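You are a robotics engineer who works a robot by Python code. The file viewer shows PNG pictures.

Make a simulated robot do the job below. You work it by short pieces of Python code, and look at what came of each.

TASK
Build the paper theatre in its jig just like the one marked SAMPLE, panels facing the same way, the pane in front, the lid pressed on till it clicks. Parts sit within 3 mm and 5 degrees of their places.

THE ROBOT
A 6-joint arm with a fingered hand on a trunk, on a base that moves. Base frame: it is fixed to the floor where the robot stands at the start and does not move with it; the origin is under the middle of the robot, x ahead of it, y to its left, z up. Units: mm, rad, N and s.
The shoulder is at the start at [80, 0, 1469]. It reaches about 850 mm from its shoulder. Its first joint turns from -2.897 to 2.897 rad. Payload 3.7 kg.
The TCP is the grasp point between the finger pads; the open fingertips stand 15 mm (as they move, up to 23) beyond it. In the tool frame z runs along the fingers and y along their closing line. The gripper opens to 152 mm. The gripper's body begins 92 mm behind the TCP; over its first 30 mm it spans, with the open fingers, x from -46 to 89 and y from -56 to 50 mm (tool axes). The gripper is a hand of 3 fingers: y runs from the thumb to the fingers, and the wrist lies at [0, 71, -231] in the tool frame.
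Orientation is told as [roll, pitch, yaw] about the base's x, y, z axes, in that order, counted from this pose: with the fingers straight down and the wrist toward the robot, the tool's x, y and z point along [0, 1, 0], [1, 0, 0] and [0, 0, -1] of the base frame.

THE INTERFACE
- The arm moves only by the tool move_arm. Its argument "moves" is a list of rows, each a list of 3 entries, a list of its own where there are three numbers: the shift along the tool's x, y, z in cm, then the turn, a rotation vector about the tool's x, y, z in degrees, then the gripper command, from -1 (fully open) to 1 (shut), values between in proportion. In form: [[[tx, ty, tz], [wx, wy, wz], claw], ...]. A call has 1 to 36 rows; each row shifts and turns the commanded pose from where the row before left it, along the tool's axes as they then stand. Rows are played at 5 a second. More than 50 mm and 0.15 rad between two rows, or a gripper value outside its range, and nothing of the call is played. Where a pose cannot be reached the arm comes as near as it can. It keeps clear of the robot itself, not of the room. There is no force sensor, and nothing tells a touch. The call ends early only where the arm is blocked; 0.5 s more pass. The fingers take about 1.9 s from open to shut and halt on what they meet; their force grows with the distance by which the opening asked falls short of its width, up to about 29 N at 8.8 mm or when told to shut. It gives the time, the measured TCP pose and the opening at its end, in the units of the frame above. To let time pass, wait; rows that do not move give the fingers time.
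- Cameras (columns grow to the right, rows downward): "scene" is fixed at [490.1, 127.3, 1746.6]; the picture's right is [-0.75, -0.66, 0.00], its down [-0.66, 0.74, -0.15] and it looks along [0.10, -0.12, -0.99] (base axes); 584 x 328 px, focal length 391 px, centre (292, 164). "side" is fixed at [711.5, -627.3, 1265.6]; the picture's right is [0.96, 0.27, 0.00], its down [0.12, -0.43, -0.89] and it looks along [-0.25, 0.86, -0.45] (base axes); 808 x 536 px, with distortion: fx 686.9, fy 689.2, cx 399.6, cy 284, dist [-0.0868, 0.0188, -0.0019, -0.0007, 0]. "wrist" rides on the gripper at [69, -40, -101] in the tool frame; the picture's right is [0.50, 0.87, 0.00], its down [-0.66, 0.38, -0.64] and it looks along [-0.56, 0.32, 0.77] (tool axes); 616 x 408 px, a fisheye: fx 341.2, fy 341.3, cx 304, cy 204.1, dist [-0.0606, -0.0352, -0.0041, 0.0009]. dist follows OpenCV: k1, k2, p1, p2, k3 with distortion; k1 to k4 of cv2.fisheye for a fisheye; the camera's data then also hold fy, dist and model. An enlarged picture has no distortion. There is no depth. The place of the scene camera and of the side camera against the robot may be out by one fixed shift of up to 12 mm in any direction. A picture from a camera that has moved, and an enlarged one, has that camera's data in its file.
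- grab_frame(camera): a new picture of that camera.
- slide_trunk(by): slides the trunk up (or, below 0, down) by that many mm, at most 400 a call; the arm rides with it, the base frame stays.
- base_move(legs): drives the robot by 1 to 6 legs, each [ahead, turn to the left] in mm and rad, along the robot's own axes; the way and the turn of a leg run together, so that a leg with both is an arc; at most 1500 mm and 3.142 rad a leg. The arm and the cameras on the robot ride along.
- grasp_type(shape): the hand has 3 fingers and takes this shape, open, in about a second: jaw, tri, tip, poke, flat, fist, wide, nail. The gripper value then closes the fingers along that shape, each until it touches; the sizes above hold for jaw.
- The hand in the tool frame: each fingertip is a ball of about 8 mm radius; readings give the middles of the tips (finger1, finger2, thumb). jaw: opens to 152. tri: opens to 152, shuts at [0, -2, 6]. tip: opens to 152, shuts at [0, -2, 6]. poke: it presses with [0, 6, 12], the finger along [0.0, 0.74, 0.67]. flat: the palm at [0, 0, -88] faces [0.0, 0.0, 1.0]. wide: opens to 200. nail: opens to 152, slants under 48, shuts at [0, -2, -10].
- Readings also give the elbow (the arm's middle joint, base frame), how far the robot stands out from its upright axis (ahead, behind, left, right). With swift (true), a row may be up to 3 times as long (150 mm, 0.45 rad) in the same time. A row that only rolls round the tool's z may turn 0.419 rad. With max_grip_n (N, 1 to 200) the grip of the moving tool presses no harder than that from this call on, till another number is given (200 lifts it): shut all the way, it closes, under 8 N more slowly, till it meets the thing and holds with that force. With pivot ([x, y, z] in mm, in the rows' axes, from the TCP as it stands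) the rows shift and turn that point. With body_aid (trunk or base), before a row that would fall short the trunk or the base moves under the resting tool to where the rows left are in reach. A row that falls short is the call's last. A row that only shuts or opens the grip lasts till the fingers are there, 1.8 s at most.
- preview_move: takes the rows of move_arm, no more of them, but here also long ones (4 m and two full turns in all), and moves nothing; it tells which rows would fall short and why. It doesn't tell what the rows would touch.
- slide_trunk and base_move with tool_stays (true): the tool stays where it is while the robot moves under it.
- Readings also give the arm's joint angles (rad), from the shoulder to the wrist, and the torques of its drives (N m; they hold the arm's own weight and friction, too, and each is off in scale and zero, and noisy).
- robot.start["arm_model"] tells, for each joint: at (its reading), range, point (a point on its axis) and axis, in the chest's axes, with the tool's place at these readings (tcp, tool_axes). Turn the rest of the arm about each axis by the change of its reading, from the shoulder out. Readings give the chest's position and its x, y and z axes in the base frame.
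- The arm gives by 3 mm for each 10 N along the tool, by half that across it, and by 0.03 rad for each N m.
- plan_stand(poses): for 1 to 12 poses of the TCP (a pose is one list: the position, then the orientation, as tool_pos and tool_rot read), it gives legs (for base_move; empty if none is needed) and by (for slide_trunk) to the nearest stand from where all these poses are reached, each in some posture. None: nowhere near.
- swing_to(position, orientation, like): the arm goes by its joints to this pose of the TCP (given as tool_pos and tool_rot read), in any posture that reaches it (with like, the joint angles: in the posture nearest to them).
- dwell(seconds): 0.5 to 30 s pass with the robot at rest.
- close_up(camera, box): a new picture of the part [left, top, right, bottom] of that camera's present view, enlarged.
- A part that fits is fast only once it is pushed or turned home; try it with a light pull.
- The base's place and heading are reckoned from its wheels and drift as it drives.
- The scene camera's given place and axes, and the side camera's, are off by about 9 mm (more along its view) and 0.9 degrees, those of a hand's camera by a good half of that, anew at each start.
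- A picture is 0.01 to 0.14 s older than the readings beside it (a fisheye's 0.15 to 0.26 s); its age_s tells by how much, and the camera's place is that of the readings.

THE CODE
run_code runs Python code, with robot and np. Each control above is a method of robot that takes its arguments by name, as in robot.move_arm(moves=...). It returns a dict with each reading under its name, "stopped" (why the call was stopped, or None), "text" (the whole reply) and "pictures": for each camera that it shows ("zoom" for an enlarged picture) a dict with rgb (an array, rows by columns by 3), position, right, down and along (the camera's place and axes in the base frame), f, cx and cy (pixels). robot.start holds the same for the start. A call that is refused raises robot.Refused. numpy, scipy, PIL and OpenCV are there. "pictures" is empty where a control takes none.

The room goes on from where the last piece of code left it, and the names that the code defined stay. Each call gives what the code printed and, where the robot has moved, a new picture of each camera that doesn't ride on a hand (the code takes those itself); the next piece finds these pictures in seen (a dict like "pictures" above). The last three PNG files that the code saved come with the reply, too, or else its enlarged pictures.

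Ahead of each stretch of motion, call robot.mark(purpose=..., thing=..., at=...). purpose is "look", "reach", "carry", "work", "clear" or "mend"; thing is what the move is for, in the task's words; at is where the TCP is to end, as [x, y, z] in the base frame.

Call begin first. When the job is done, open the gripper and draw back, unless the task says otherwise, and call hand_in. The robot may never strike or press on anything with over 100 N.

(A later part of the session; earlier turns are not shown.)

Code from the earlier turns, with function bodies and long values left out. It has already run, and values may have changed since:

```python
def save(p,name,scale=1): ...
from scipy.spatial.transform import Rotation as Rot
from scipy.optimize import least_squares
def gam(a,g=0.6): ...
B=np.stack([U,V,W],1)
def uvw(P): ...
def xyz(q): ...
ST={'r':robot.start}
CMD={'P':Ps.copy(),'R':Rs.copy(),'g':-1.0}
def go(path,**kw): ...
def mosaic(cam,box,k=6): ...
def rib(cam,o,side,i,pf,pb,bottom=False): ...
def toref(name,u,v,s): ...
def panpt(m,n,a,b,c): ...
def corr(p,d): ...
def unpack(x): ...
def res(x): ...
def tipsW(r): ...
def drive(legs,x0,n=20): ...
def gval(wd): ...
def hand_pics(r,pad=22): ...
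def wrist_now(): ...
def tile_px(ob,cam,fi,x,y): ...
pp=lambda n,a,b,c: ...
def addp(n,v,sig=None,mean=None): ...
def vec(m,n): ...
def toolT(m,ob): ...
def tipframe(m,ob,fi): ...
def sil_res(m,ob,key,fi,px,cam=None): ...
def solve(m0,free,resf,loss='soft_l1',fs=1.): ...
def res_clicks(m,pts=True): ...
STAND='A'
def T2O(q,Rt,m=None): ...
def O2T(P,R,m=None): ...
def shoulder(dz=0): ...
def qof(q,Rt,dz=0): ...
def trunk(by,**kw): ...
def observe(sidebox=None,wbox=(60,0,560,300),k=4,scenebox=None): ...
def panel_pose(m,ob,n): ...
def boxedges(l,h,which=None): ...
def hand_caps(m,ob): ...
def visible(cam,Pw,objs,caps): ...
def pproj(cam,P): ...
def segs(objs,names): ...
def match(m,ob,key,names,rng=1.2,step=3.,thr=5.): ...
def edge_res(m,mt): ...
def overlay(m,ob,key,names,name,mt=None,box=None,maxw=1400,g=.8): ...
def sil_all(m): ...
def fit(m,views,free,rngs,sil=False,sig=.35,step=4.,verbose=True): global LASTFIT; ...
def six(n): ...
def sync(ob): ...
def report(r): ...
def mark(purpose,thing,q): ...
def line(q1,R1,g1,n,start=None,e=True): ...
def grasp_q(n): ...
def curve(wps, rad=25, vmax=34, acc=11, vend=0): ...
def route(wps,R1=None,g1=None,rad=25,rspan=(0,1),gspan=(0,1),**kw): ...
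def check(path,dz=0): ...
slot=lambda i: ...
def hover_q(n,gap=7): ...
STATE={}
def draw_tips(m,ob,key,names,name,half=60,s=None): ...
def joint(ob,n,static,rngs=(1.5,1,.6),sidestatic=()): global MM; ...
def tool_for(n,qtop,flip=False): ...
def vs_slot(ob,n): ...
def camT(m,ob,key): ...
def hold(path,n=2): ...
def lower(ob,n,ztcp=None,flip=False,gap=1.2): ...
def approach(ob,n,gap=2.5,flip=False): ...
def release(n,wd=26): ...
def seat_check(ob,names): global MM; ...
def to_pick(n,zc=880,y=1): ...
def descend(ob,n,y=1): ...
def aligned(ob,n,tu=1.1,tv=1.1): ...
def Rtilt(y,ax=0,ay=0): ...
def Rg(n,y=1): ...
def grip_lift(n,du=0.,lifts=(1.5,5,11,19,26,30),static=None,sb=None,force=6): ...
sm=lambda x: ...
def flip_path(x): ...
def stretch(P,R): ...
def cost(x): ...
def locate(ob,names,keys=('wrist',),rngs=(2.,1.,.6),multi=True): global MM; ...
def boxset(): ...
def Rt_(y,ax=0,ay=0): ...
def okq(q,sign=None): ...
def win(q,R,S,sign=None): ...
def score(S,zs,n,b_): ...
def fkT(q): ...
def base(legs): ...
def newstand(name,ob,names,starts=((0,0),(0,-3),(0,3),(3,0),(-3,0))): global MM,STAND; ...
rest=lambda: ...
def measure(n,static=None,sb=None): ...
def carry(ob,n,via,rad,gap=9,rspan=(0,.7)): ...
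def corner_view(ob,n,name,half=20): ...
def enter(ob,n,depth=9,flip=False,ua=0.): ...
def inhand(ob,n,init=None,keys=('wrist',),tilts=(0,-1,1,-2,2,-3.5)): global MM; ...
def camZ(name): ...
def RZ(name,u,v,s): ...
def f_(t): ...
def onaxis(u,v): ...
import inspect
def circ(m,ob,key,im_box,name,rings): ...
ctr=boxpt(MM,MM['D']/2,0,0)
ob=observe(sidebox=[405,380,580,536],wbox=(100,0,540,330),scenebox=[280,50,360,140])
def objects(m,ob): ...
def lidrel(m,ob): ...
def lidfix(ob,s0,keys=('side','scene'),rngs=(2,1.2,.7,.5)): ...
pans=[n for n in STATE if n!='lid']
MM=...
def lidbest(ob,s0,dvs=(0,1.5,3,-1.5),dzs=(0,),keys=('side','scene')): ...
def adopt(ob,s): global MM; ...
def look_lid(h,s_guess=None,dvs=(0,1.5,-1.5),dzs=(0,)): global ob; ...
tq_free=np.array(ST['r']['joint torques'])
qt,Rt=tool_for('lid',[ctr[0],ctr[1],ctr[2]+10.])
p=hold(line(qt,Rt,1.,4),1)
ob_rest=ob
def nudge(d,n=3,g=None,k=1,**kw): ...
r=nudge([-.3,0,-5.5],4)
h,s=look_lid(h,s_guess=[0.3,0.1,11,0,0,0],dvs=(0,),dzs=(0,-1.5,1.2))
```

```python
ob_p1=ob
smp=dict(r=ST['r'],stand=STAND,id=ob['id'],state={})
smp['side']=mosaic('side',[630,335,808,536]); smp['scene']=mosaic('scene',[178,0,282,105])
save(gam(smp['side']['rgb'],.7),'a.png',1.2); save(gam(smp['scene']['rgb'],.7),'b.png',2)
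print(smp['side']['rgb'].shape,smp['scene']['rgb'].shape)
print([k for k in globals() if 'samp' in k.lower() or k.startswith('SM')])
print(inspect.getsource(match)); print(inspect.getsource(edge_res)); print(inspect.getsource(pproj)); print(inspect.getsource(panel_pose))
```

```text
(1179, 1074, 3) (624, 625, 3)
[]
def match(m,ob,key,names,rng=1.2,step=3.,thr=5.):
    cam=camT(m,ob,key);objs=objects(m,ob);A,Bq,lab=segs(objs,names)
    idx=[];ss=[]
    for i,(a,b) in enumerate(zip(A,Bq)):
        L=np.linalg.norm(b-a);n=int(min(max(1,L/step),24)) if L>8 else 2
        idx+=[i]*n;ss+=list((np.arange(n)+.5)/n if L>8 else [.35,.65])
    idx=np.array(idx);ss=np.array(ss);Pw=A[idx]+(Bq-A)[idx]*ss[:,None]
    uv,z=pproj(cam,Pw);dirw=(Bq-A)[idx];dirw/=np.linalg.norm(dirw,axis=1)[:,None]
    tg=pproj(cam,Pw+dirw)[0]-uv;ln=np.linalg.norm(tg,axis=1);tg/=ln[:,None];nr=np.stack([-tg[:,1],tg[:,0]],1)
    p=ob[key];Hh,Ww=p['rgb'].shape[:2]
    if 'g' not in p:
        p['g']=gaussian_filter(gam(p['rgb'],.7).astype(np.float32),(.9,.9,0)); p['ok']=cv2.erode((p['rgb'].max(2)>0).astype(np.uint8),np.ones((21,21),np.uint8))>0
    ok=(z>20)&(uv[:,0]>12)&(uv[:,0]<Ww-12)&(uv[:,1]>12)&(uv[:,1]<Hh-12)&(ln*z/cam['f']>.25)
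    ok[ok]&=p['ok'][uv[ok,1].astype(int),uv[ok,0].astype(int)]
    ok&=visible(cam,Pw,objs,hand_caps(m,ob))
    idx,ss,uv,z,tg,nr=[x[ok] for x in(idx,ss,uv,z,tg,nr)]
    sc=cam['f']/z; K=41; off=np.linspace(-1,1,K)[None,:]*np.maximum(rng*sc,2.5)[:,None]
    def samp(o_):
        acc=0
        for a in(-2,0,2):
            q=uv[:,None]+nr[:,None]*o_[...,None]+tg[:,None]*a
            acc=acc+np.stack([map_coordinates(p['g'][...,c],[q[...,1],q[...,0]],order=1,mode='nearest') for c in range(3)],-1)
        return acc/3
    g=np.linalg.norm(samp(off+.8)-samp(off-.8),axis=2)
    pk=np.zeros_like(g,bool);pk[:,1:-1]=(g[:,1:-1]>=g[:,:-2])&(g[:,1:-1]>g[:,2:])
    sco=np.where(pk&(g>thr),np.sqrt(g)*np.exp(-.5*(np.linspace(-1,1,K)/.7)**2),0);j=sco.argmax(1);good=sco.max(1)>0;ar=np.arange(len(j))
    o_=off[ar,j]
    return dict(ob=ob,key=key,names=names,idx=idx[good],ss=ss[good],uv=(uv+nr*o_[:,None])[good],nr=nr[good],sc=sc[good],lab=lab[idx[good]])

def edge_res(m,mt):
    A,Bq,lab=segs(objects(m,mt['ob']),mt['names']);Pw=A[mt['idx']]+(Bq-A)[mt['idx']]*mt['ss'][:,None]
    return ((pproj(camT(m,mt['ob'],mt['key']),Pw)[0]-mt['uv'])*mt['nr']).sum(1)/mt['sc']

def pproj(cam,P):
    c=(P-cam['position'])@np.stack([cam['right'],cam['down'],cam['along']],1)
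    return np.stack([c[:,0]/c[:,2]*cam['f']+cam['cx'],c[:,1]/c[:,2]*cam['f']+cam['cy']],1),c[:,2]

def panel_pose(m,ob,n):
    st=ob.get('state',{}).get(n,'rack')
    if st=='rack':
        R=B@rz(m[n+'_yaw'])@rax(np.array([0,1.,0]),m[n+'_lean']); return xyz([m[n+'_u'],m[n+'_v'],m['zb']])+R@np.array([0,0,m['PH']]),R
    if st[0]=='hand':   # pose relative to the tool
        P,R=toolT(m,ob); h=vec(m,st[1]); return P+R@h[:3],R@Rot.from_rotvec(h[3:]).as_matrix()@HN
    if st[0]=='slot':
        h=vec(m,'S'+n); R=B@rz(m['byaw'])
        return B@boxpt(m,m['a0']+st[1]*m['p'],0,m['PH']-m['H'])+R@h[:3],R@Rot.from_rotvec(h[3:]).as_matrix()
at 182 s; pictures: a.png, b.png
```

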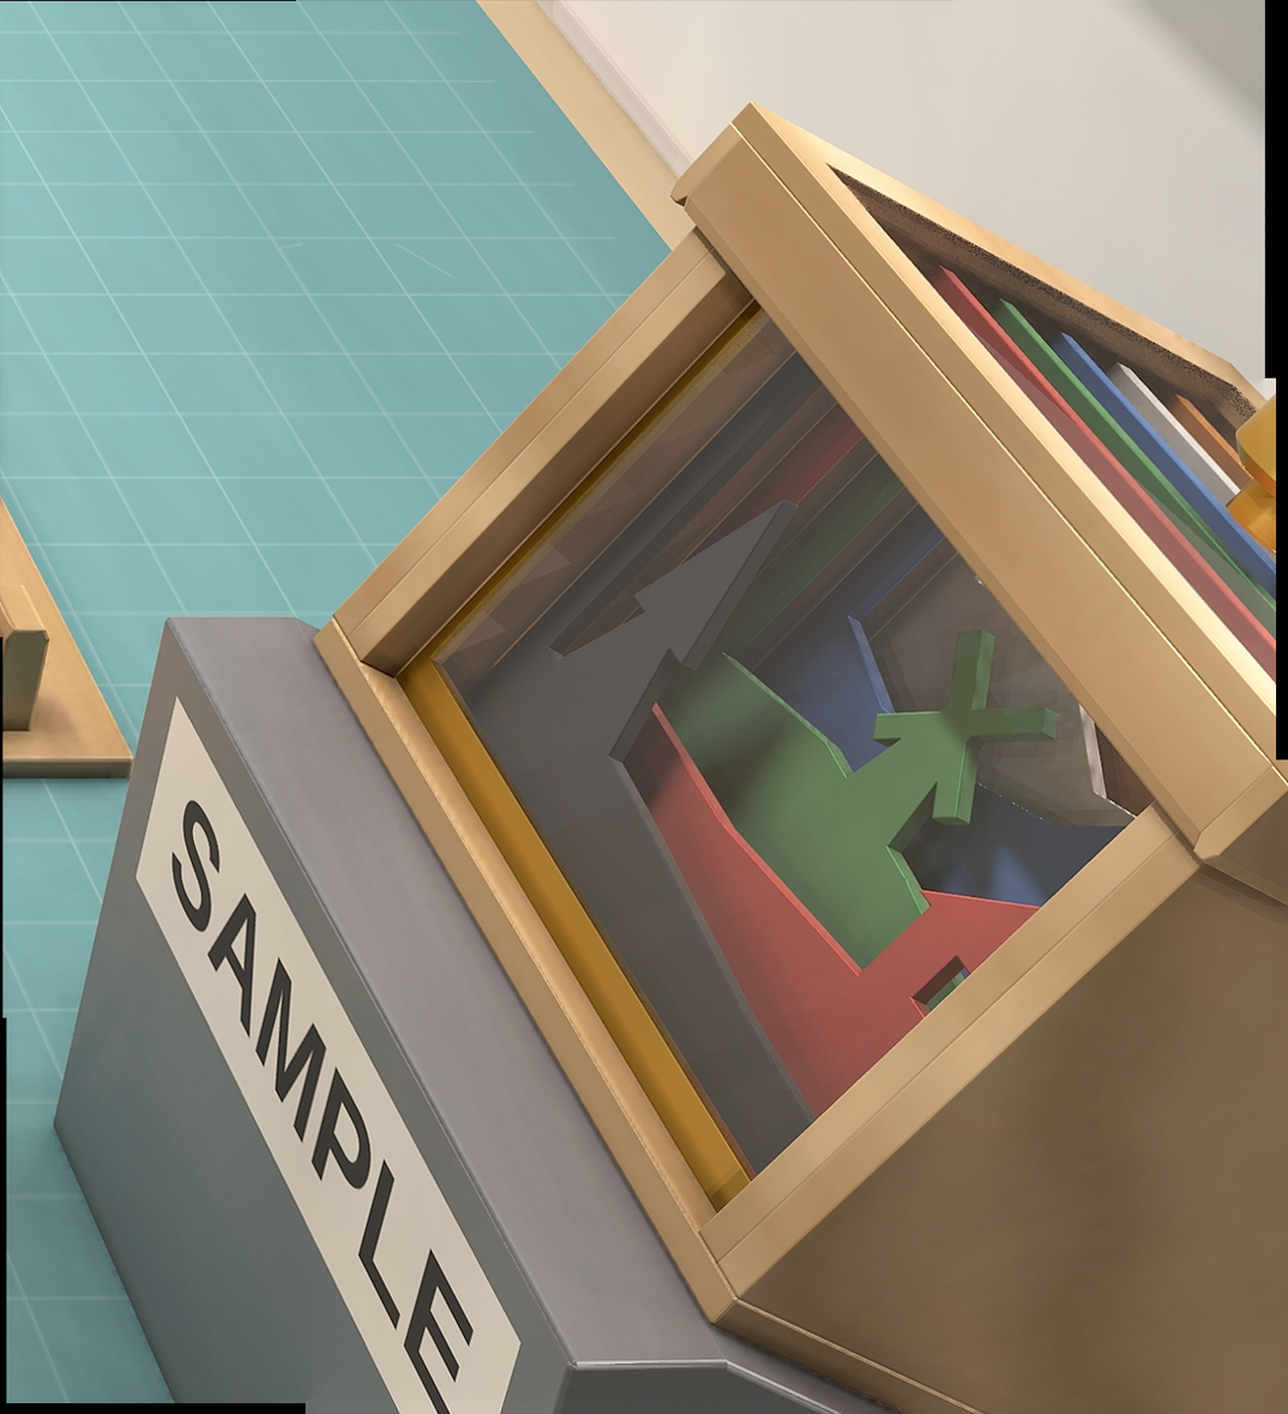

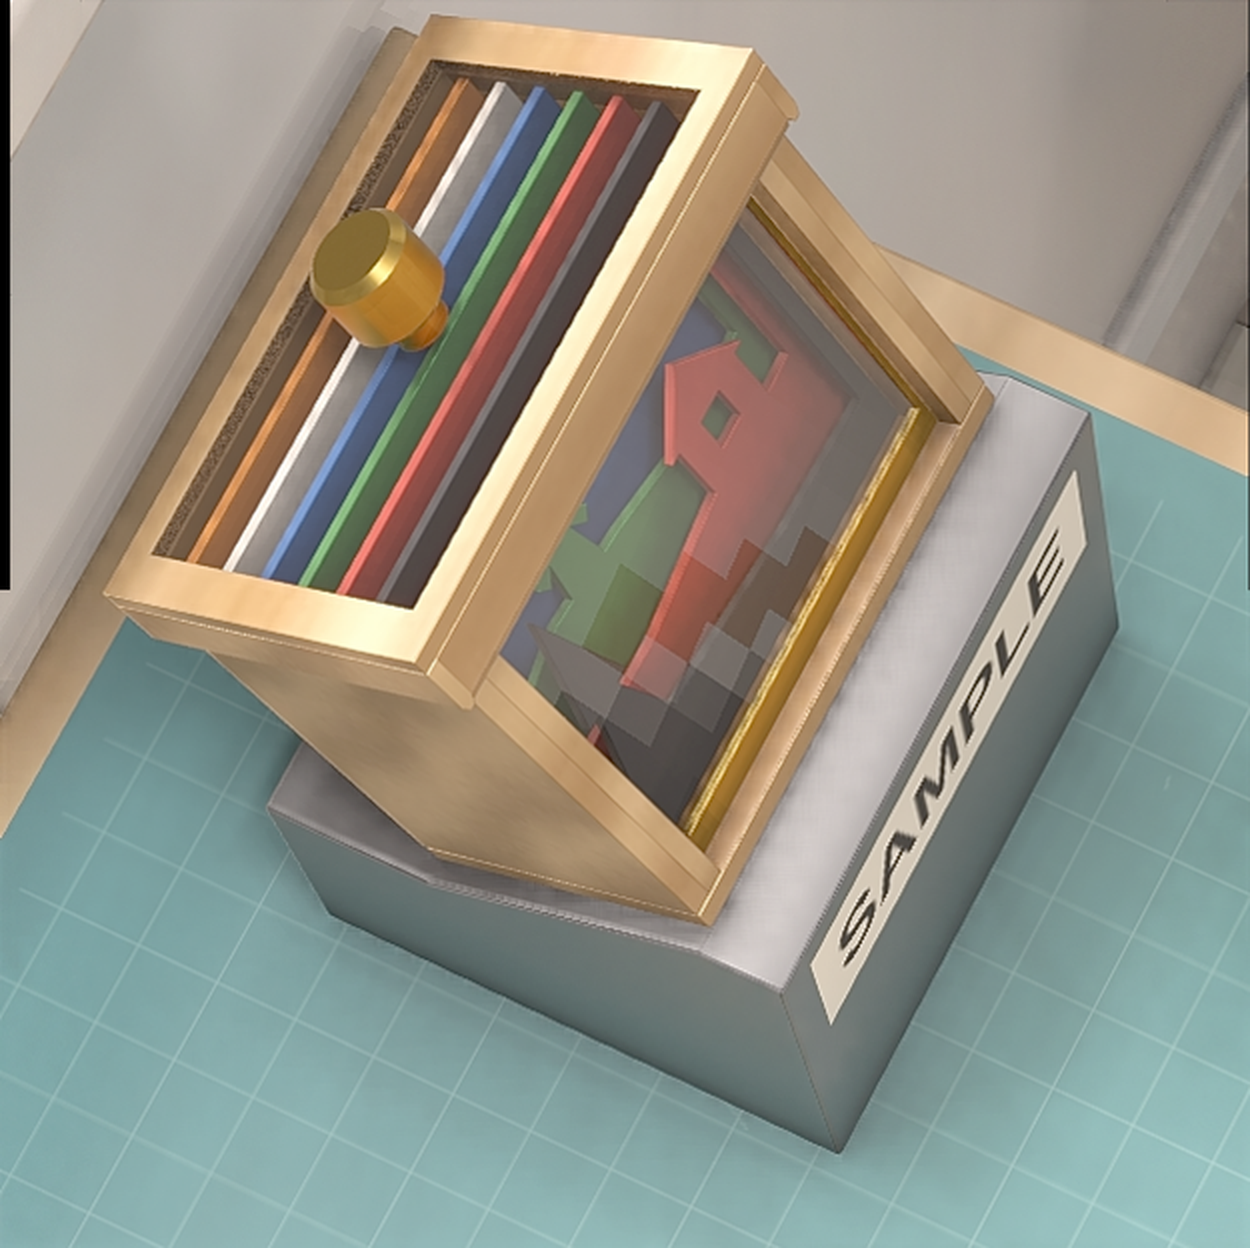

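```python
_objects3=objects
def objects(m,ob):
    if not ob.get('sample'): return _objects3(m,ob)
    q=vec(m,'Q'); P=xyz(q[:3]); R=B@Rot.from_rotvec(q[3:]).as_matrix()
    a,b=m['LD'],m['LW']; ia,ib=a-m['LBu'],b-m['LBv']; LH=m['LH']
    E=[e for e in boxedges((-a,-b,-LH),(a,b,0)) if e[0][2]==0 or e[1][2]==0]+[e for e in boxedges((-ia,-ib,-1),(ia,ib,0)) if e[0][2]==0 and e[1][2]==0]
    S=[((-a,-b,-4),(-ia,b,0)),((ia,-b,-4),(a,b,0)),((-a,-b,-4),(a,-ib,0)),((-a,ib,-4),(a,b,0)),
       ((-a,-b,-LH),(-a+3.5,b,0)),((a-3.5,-b,-LH),(a,b,0)),((-a,-b,-LH),(a,-b+3.5,0)),((-a,b-3.5,-LH),(a,b,0)),((-11,-11,0),(11,11,22))]
    o={'lid':(P,R,E,S)}
    D=m['D']/2; Wu=m['Wu']; f=m['Qf']
    E=[((-D,-Wu,-f),(-D,Wu,-f)),((-D,-Wu,-f),(D,-Wu,-f)),((-D,Wu,-f),(D,Wu,-f)),((-D,Wu,-f),(-D,Wu,-20)),((-D,-Wu,-f),(-D,-Wu,-20))]
    o['box']=(P,R,E,[((-D,-Wu,-f),(D,Wu,-20))])
    E=[];S=[];t=m['t']/2;w_=m['PW']/2
    for i in range(7):
        c=-D+m['a0']+i*m['p']+m['Qu']
        E+=[e for e in boxedges((c-t,-w_,-m['Qp']-9),(c+t,w_,-m['Qp'])) if e[0][2]==-m['Qp'] and e[1][2]==-m['Qp']]; S+=[((c-t,-w_,-m['Qp']-9),(c+t,w_,-m['Qp']))]
    o['pan']=(P,R,E,S); return o
smp['sample']=True
a,b=MM['LD'],MM['LW']; ia,ib=a-MM['LBu'],b-MM['LBv']; D=MM['D']/2; Wu=MM['Wu']
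pts=[('side',1.2,(751,102),(-a,b,0)),('side',1.2,(828,165),(-ia,ib,0)),('side',1.2,(1230,359),(a,b,0)),('side',1.2,(333,614),(-D,Wu,None)),('side',1.2,(737,1298),(-D,-Wu,None)),
('scene',2,(415,660),(-a,b,0)),('scene',2,(104,594),(a,b,0)),('scene',2,(433,15),(a,-b,0)),('scene',2,(752,49),(-a,-b,0)),('scene',2,(413,608),(-ia,ib,0)),('scene',2,(153,555),(ia,ib,0)),('scene',2,(432,62),(ia,-ib,0)),('scene',2,(700,91),(-ia,-ib,0)),('scene',2,(700,915),(-D,Wu,None)),('scene',2,(994,394),(-D,-Wu,None))]
def f_(x):
    R=B@Rot.from_rotvec(x[3:6]).as_matrix(); P=xyz(x[:3]); o=[]
    for k,sc,uv,X in pts:
        X=np.array([X[0],X[1],-x[6] if X[2] is None else X[2]]); o+=list(pproj(camT(MM,smp,k),(P+R@X)[None])[0][0]-((np.array(uv)+.5)/sc-.5))
    return o
sol=least_squares(f_,[850,-335,920,0,.5,0,95]); print(sol.x,np.round(sol.fun,1))
m=dict(MM); m.update(zip(six('Q'),sol.x[:6])); m.update(Qf=sol.x[6],Qp=5.,Qu=0.)
V_=[(smp,'side',['lid','box']),(smp,'scene',['lid','box'])]
m=fit(m,V_,six('Q')+['Qf'],(1,.6),step=2.); print(vec(m,'Q'),m['Qf'])
for qp in (4,4.5,5,5.5,6,6.5):
    m2=dict(m);m2['Qp']=qp
    m2=fit(m2,[(smp,'side',['pan']),(smp,'scene',['pan'])],['Qp','Qu'],(.7,.5),step=2.,verbose=False)
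    print(qp,m2['Qp'],m2['Qu'],[int((np.abs(edge_res(m2,match(m2,smp,k,['pan'],.6,2.)))<.2).sum()) for k in('side','scene')])
mS=m
print('ours: lid top above floor',12.07+MM['H'],'above panels',12.07-(MM['PH']-MM['H']-.35))
```

```text
[ 870.48 -333.77  907.64    0.      0.51    0.     94.93] [ 1.5 -1.3 -2.6 -3.2  0.8  3.3 -1.2 -0.9 -0.5  2.5 -0.4  0.3  0.  -0.3 -0.4  1.   0.8  0.5  0.7  0.9 -0.9  0.1  0.1 -0.6  1.7 -0.1 -1.6  1.  -4.8
 -4.8]
  view 62 side {'lid': (105, 0.1), 'box': (82, 0.06)}
  view 62 scene {'lid': (204, 0.1), 'box': (96, 0.15)}
[ 870.46 -333.65  908.04   -0.      0.51    0.  ] 95.63136853646184
4 4.238840107212015 -0.7149212086503416 [62, 208]
4.5 5.095481128171892 0.3990585475882415 [59, 224]
5 5.300077732750964 0.6584888353449436 [89, 221]
5.5 5.329829698879883 0.704333775731843 [91, 219]
6 5.393009044056807 -1.772785484060062 [40, 125]
6.5 5.43424191297661 -1.7194925997231578 [40, 130]
ours: lid top above floor 95.90684152141773 above panels 5.9690304698084145
at 182 s; pictures: none, as the robot has not moved
```

```python
m2=dict(mS);m2.update(Qp=5.3,Qu=.68)
overlay(m2,smp,'side',['lid','box','pan'],'a.png');overlay(m2,smp,'scene',['lid','box','pan'],'b.png')
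am=robot.start['arm_model']
def jac(r):
    q=np.array(r['joint angles']); at=np.array(am['at']); pts_=np.array(am['point'],float); ax=np.array(am['axis'],float); tcp=np.array(am['tcp'],float)
    for i in range(7):
        if not ax[i].any(): continue
        Rr=Rot.from_rotvec(ax[i]/np.linalg.norm(ax[i])*(q[i]-at[i])).as_matrix()
        for j in range(i+1,7): pts_[j]=pts_[i]+Rr@(pts_[j]-pts_[i]); ax[j]=Rr@ax[j]
        tcp=pts_[i]+Rr@(tcp-pts_[i])
    C=np.array(r['chest axes']).T
    return np.array([B.T@C@np.cross(ax[i],(tcp-pts_[i])/1000) for i in range(7)])
J=jac(ST['r']); print(J)
for o in (ob_rest,ob_p1):
    dt=np.array(o['r']['joint torques'])-tq_free; print('force applied by the hand (u,v,z)',np.linalg.lstsq(J,dt,rcond=None)[0],dt)
```

```text
[[-0.45 -0.23  0.  ]
 [ 0.16 -0.45  0.5 ]
 [ 0.    0.    0.  ]
 [ 0.07 -0.19  0.3 ]
 [ 0.21  0.09  0.06]
 [ 0.09 -0.21  0.04]
 [ 0.02  0.09  0.  ]]
force applied by the hand (u,v,z) [ 1.5  -1.41 -4.81] [-0.34 -0.97 -0.04 -1.92 -0.1  -0.08  0.  ]
force applied by the hand (u,v,z) [  1.73  -3.23 -12.96] [-0.1  -3.69  0.02 -4.7  -0.9  -0.27 -0.02]
at 182 s; pictures: a.png, b.png
```

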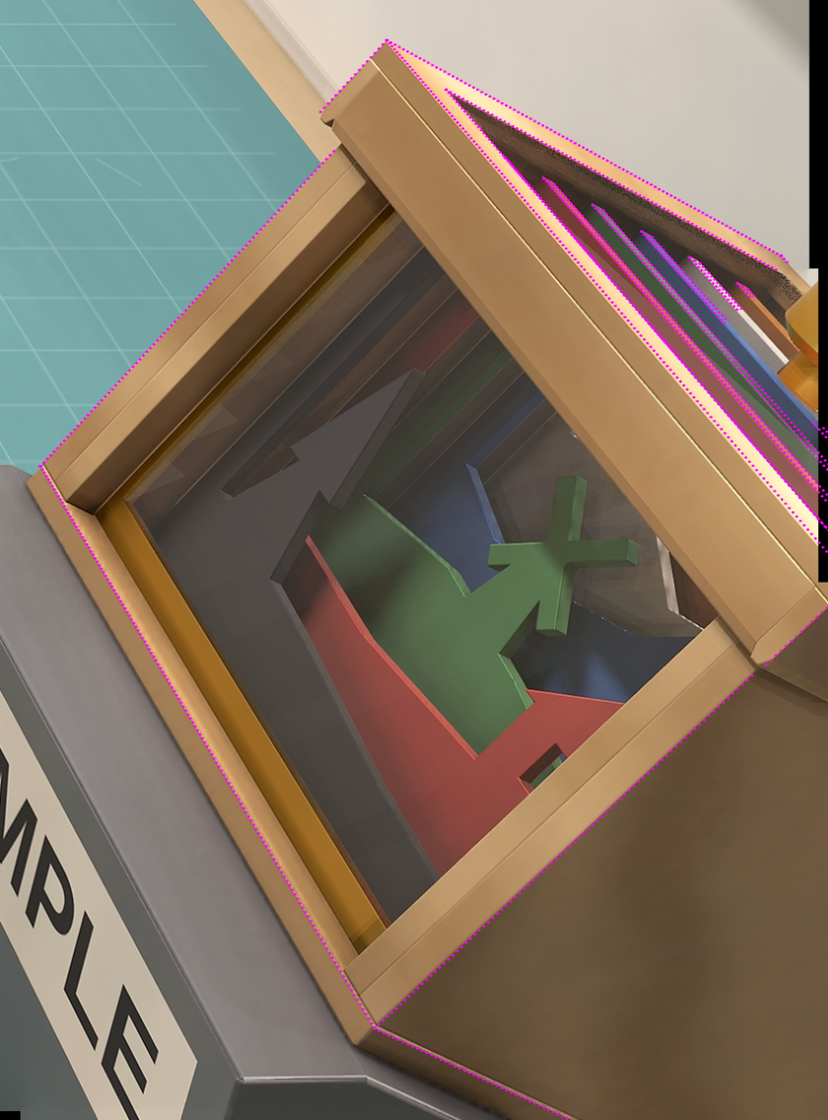

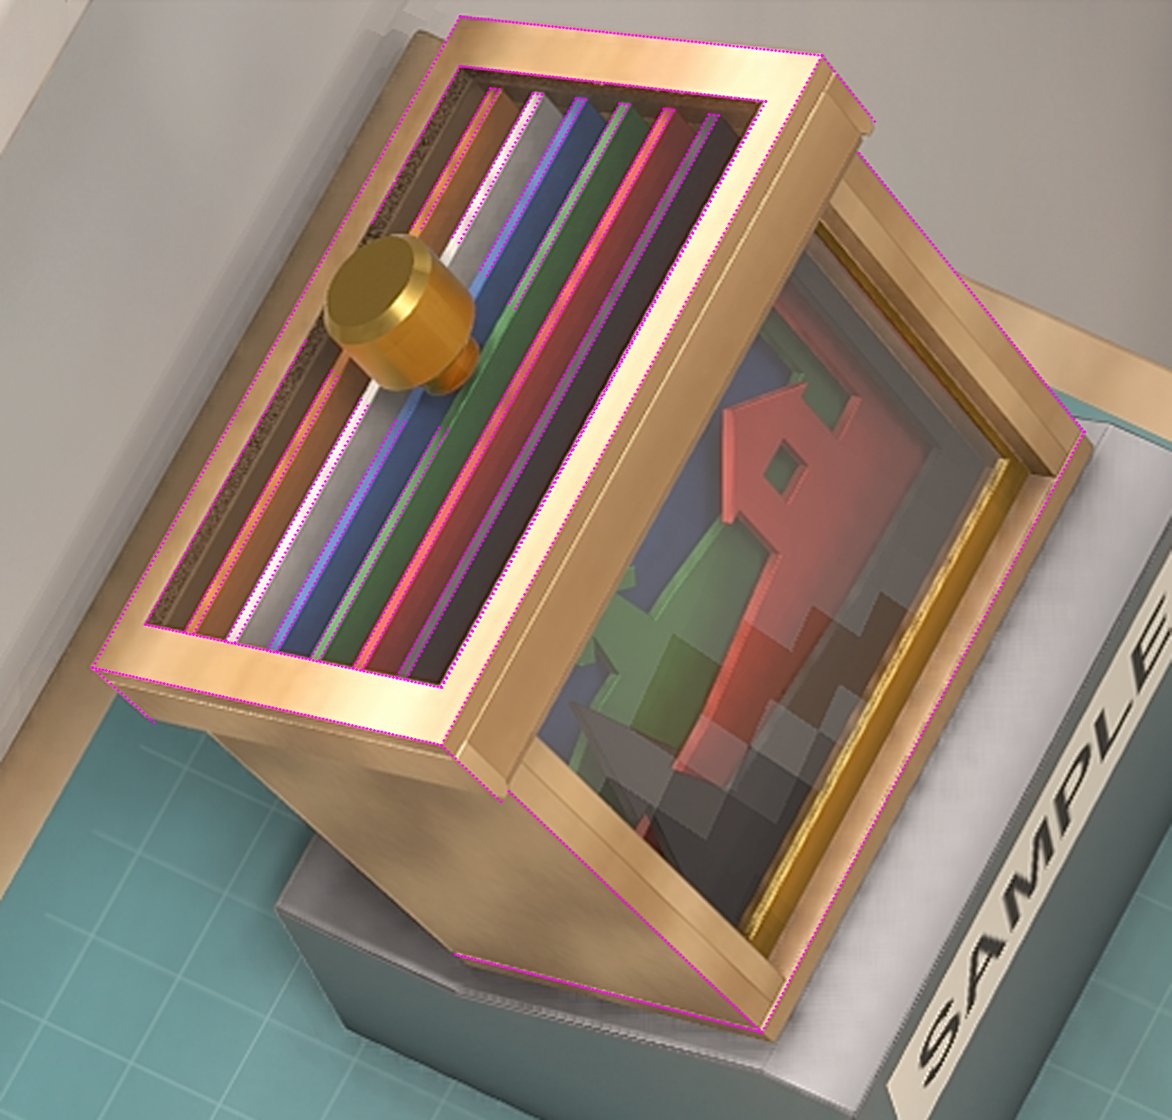

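```python
mark('work','lid',uvw(toolT(MM,ob)[0]))
r=nudge([0,0,-6.5],4)
print('F',np.linalg.lstsq(J,np.array(r['joint torques'])-tq_free,rcond=None)[0])
h,s=look_lid(h,s_guess=[0.3,0.1,11.8,0,0,0],dvs=(0,),dzs=(0,-1.5))
```

```text
t 183.0 stopped None T [ 592.34 -335.3   854.77] w 18.2 q [-0.209, 0.525, 0.0, 1.253, 0.602, -1.407, 2.152] chest z 1341.1
   reading - cmd [ 0.1  -1.26 10.85] [-0.7  -0.17  0.01] tips [[15.1, 8.9, 3.6], [-13.5, 7.7, 6.0], [-0.5, -14.6, 6.4]]
dtorque [ 0.   -5.31 -0.04 -7.2  -1.38  0.11 -0.23]
F [  3.6   -7.26 -21.56]
inliers 147 in hand [ 1.05  1.57 14.35] [ -0.39   1.21 -10.51]
0 0 [112, 110] [ 0.1  -0.02 11.11] [-0.04  0.04  0.02]
0 -1.5 [112, 110] [ 0.1  -0.02 11.11] [-0.03  0.03  0.02]
  view 63 wrist {'green': (36, 0.07), 'box': (51, 0.14), 'black': (14, 0.1), 'lid': (144, 0.05), 'white': (21, 0.02), 'blue': (35, 0.06), 'pane': (38, 0.12), 'orange': (23, 0.02), 'red': (16, 0.05)}
  view 63 side {'lid': (116, 0.09)}
  view 63 scene {'lid': (158, 0.17)}
joint lid vs box [ 0.07 -0.04 11.18] [-0.06  0.15  0.03] tool [ 593.08 -334.1   854.69] -cmd [ 0.84 -0.07 10.77] in hand [ 1.01  1.32 14.41] [ -0.76   1.09 -10.48]
at 183 s; pictures: scene, side, a.png, b.png, c.png
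```

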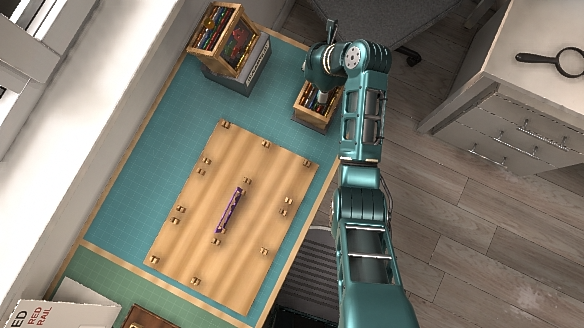

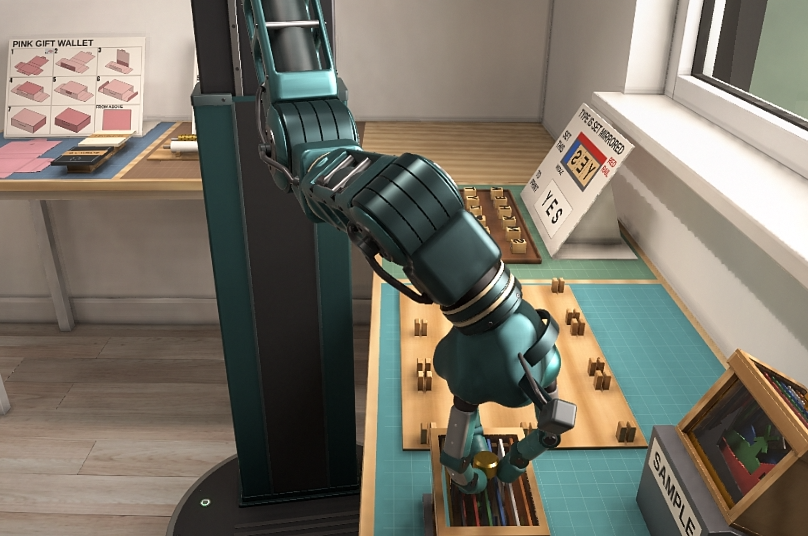

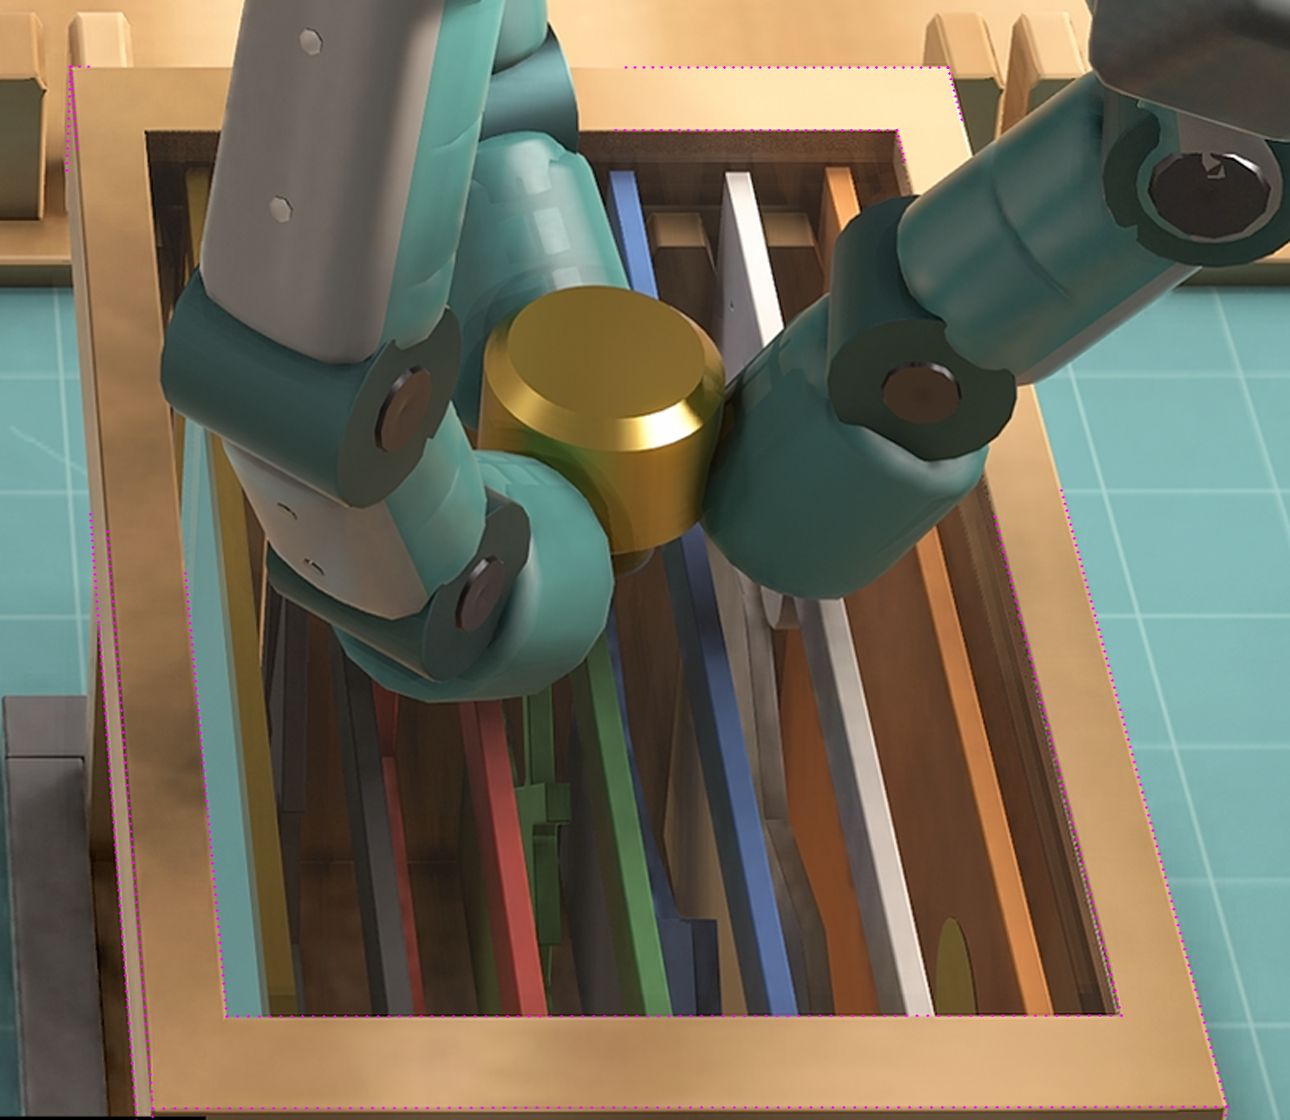

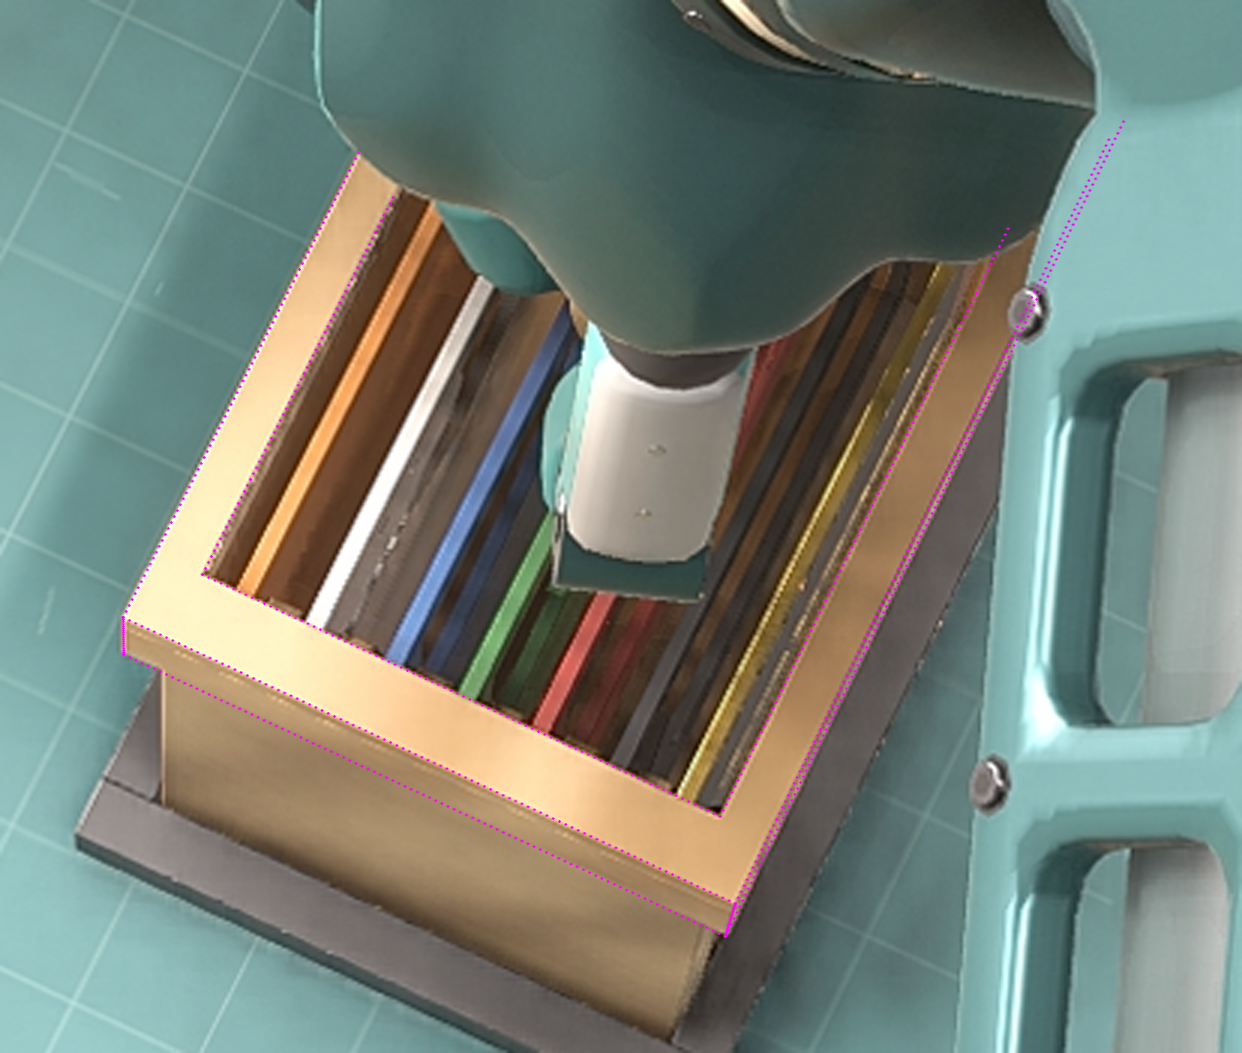

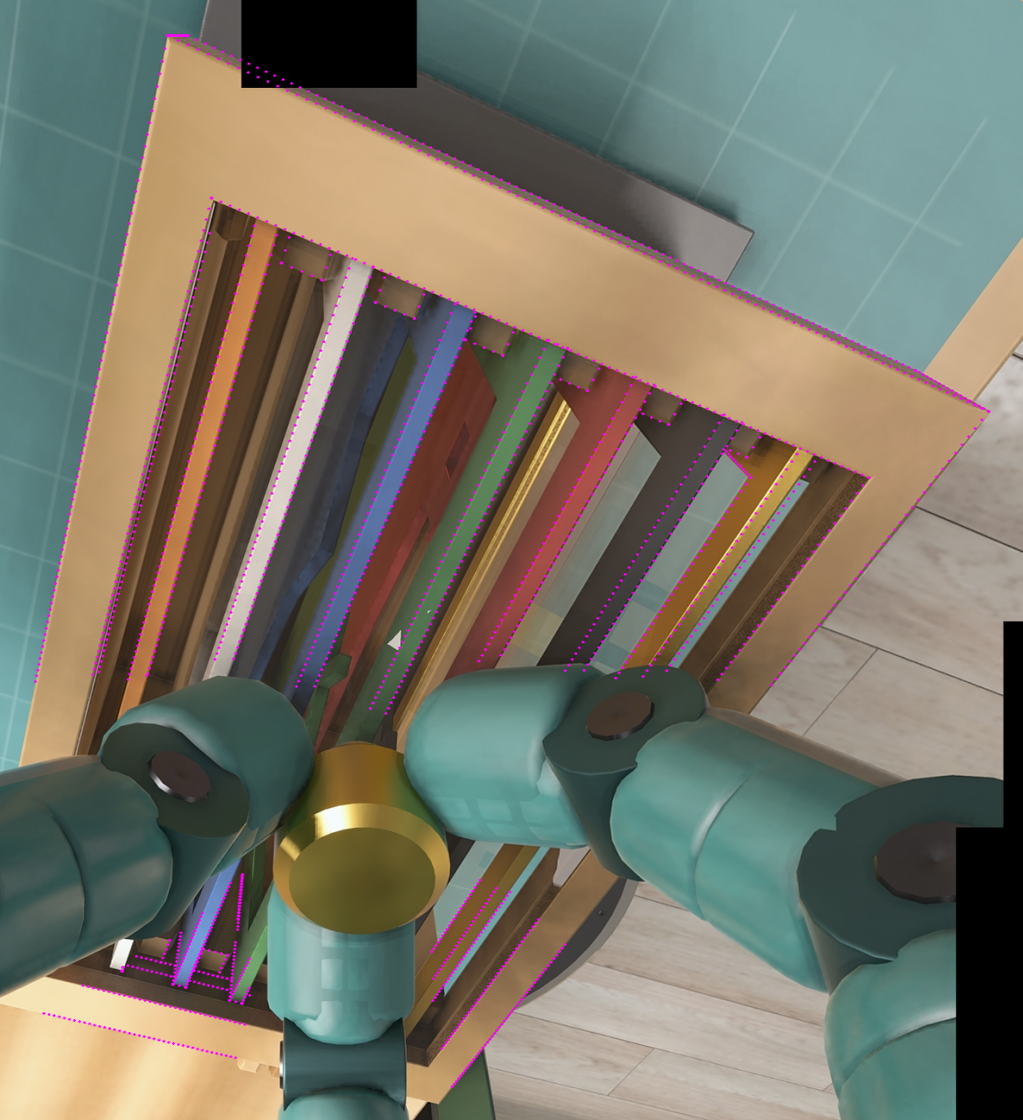

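```python
ob_click=ob; s_click=s.copy(); print(uvw(CMD['P']))
mark('work','lid',[593,-334,858.3])
r=nudge([.2,0,858.3-uvw(CMD['P'])[2]],5)
print('F',np.linalg.lstsq(J,np.array(r['joint torques'])-tq_free,rcond=None)[0])
ob=observe(sidebox=[405,390,580,536],wbox=(130,0,500,290),scenebox=[280,50,360,140])
h=inhand(ob,'lid',init=h+[0,0,1.5,0,0,0],keys=('wrist',),tilts=(0,))
m,o2,s=lidbest(ob,np.array([0.1,0,12.5,0,0,0]),(0,),(0,-1.4,1.4))
overlay(m,o2,'side',['lid','box']+pans,'a.png');overlay(m,o2,'scene',['lid','box']+pans,'b.png')
```

```text
[ 592.24 -334.04  843.93]
t 184.6 stopped None T [ 593.46 -335.37  858.97] w 17.3 q [-0.213, 0.52, 0.0, 1.286, 0.593, -1.429, 2.171] chest z 1341.2
   reading - cmd [ 1.02 -1.34  0.67] [-0.28  0.21  0.13] tips [[14.4, 9.9, 4.7], [-13.5, 7.7, 6.0], [-0.5, -14.6, 6.4]]
dtorque [ 0.08  1.71 -0.02  0.4   0.23 -0.01  0.02]
F [ 0.02 -0.23  2.68]
inliers 181 in hand [ 1.17  1.31 15.77] [ -0.42   1.63 -10.68]
0 0 [146, 121] [ 1.06  0.7  12.75] [0.11 0.03 0.21]
0 -1.4 [128, 118] [ 1.1   0.21 12.05] [-0.98  0.03  0.19]
0 1.4 [146, 120] [ 1.06  0.7  12.75] [0.11 0.03 0.22]
at 185 s; pictures: scene, side, a.png, b.png
```

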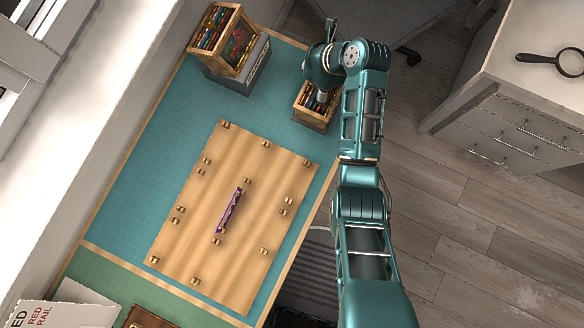

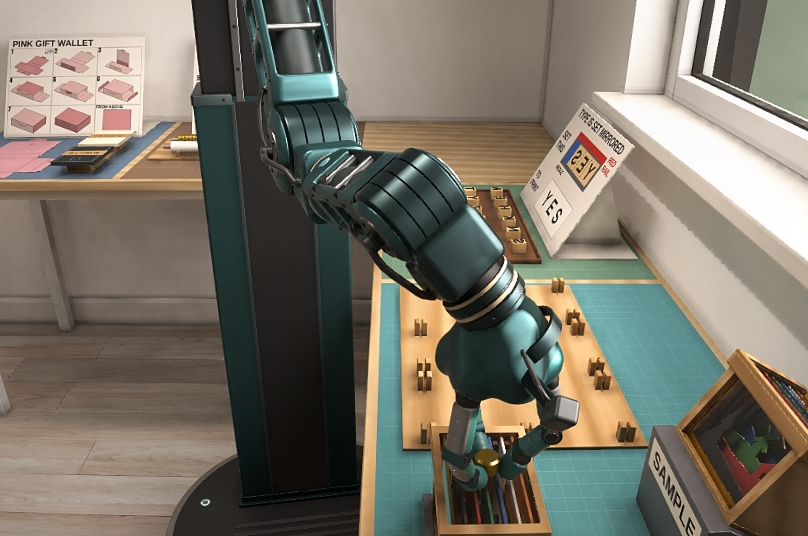

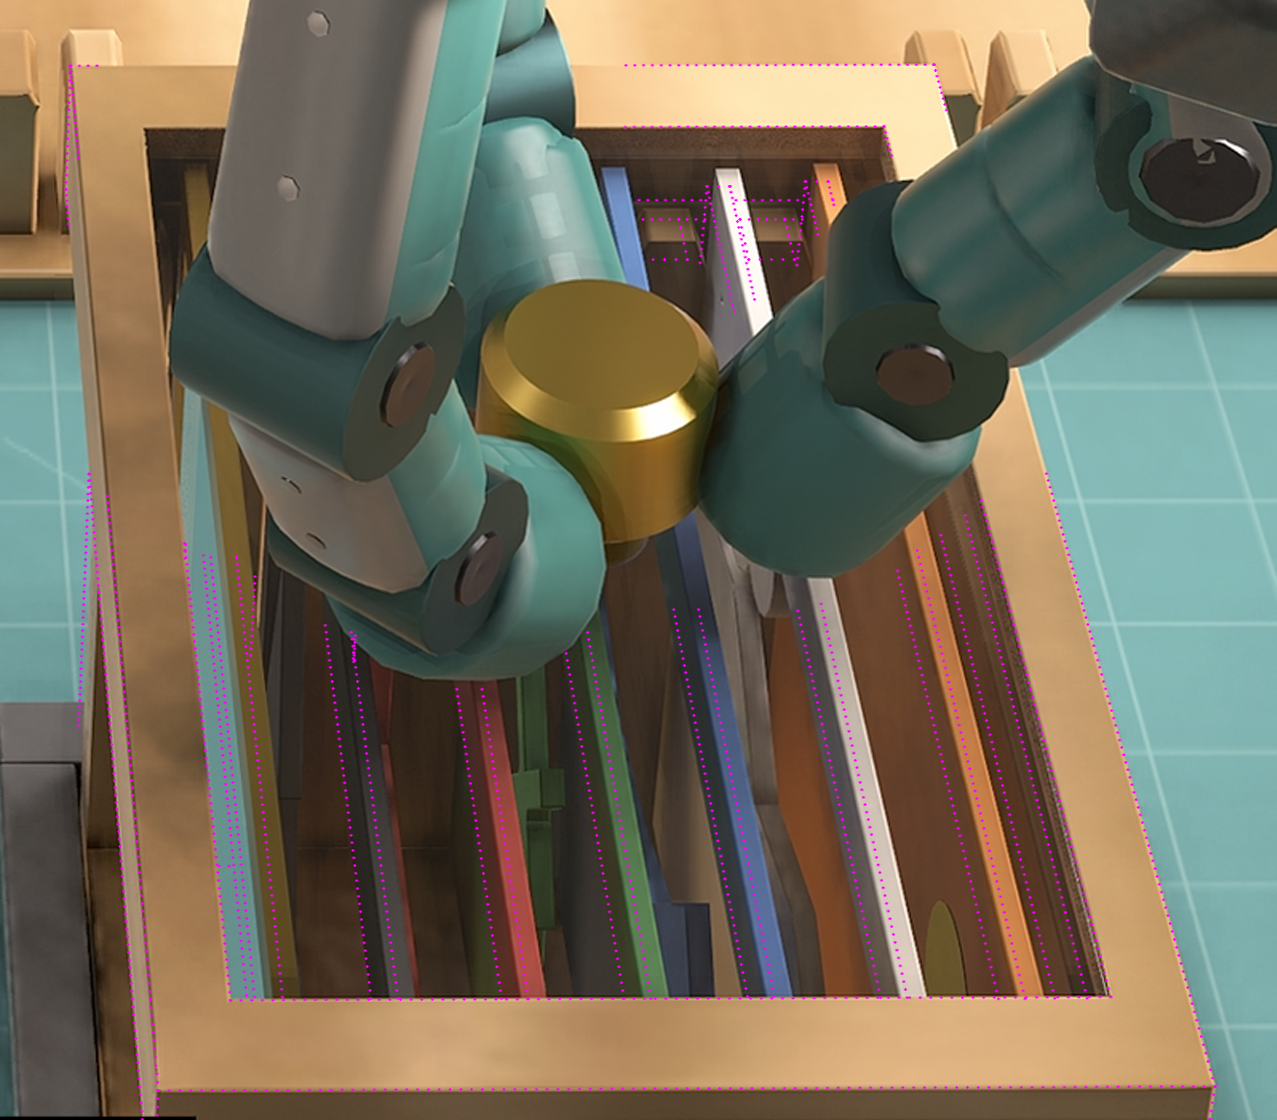

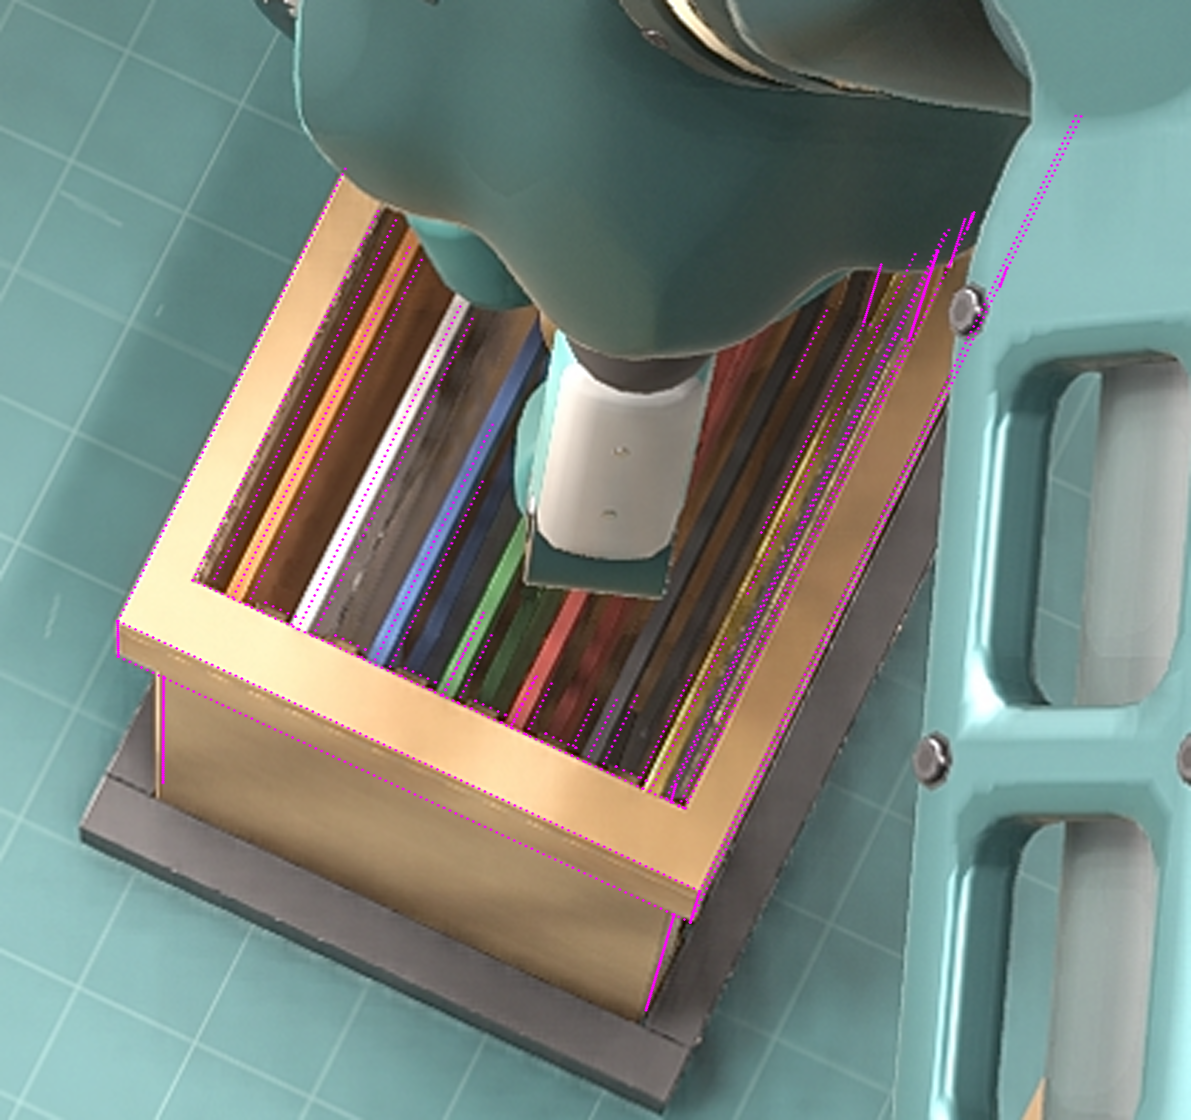

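```python
m3=dict(m); m3['bu']+=1.0; m3['bv']+=.7; m3['bz']+=1.6; m3['byaw']+=np.radians(.2); m3.update(zip(six('Slid'),[0.05,0,11.15,0,0,0]))
m3=fit(m3,[(o2,k,['box','lid']+pans) for k in('side','scene')],['bu','bv','bz','byaw']+six('Slid'),(.8,.5),step=2.)
print('box moved',[round(m3[k]-MM[k],2) for k in('bu','bv','bz')],np.degrees(m3['byaw']-MM['byaw']),'lid on box',vec(m3,'Slid')[:3],np.degrees(vec(m3,'Slid')[3:]))
overlay(m3,o2,'side',['lid','box']+pans,'a.png')
```

```text
view 64 side {'green': (19, 0.03), 'box': (48, 0.12), 'black': (22, 0.1), 'lid': (148, 0.07), 'white': (34, 0.01), 'blue': (19, 0.03), 'pane': (38, 0.07), 'orange': (31, 0.06), 'red': (16, 0.05)}
  view 64 scene {'green': (8, 0.05), 'box': (71, 0.15), 'black': (17, 0.11), 'lid': (164, 0.15), 'white': (22, 0.1), 'blue': (20, 0.05), 'pane': (98, 0.15), 'orange': (25, 0.05), 'red': (6, 0.18)}
box moved [np.float64(1.1), np.float64(0.55), np.float64(1.78)] 0.20477777472151815 lid on box [-0.04  0.   10.97] [0.11 0.03 0.01]
at 185 s; pictures: a.png
```

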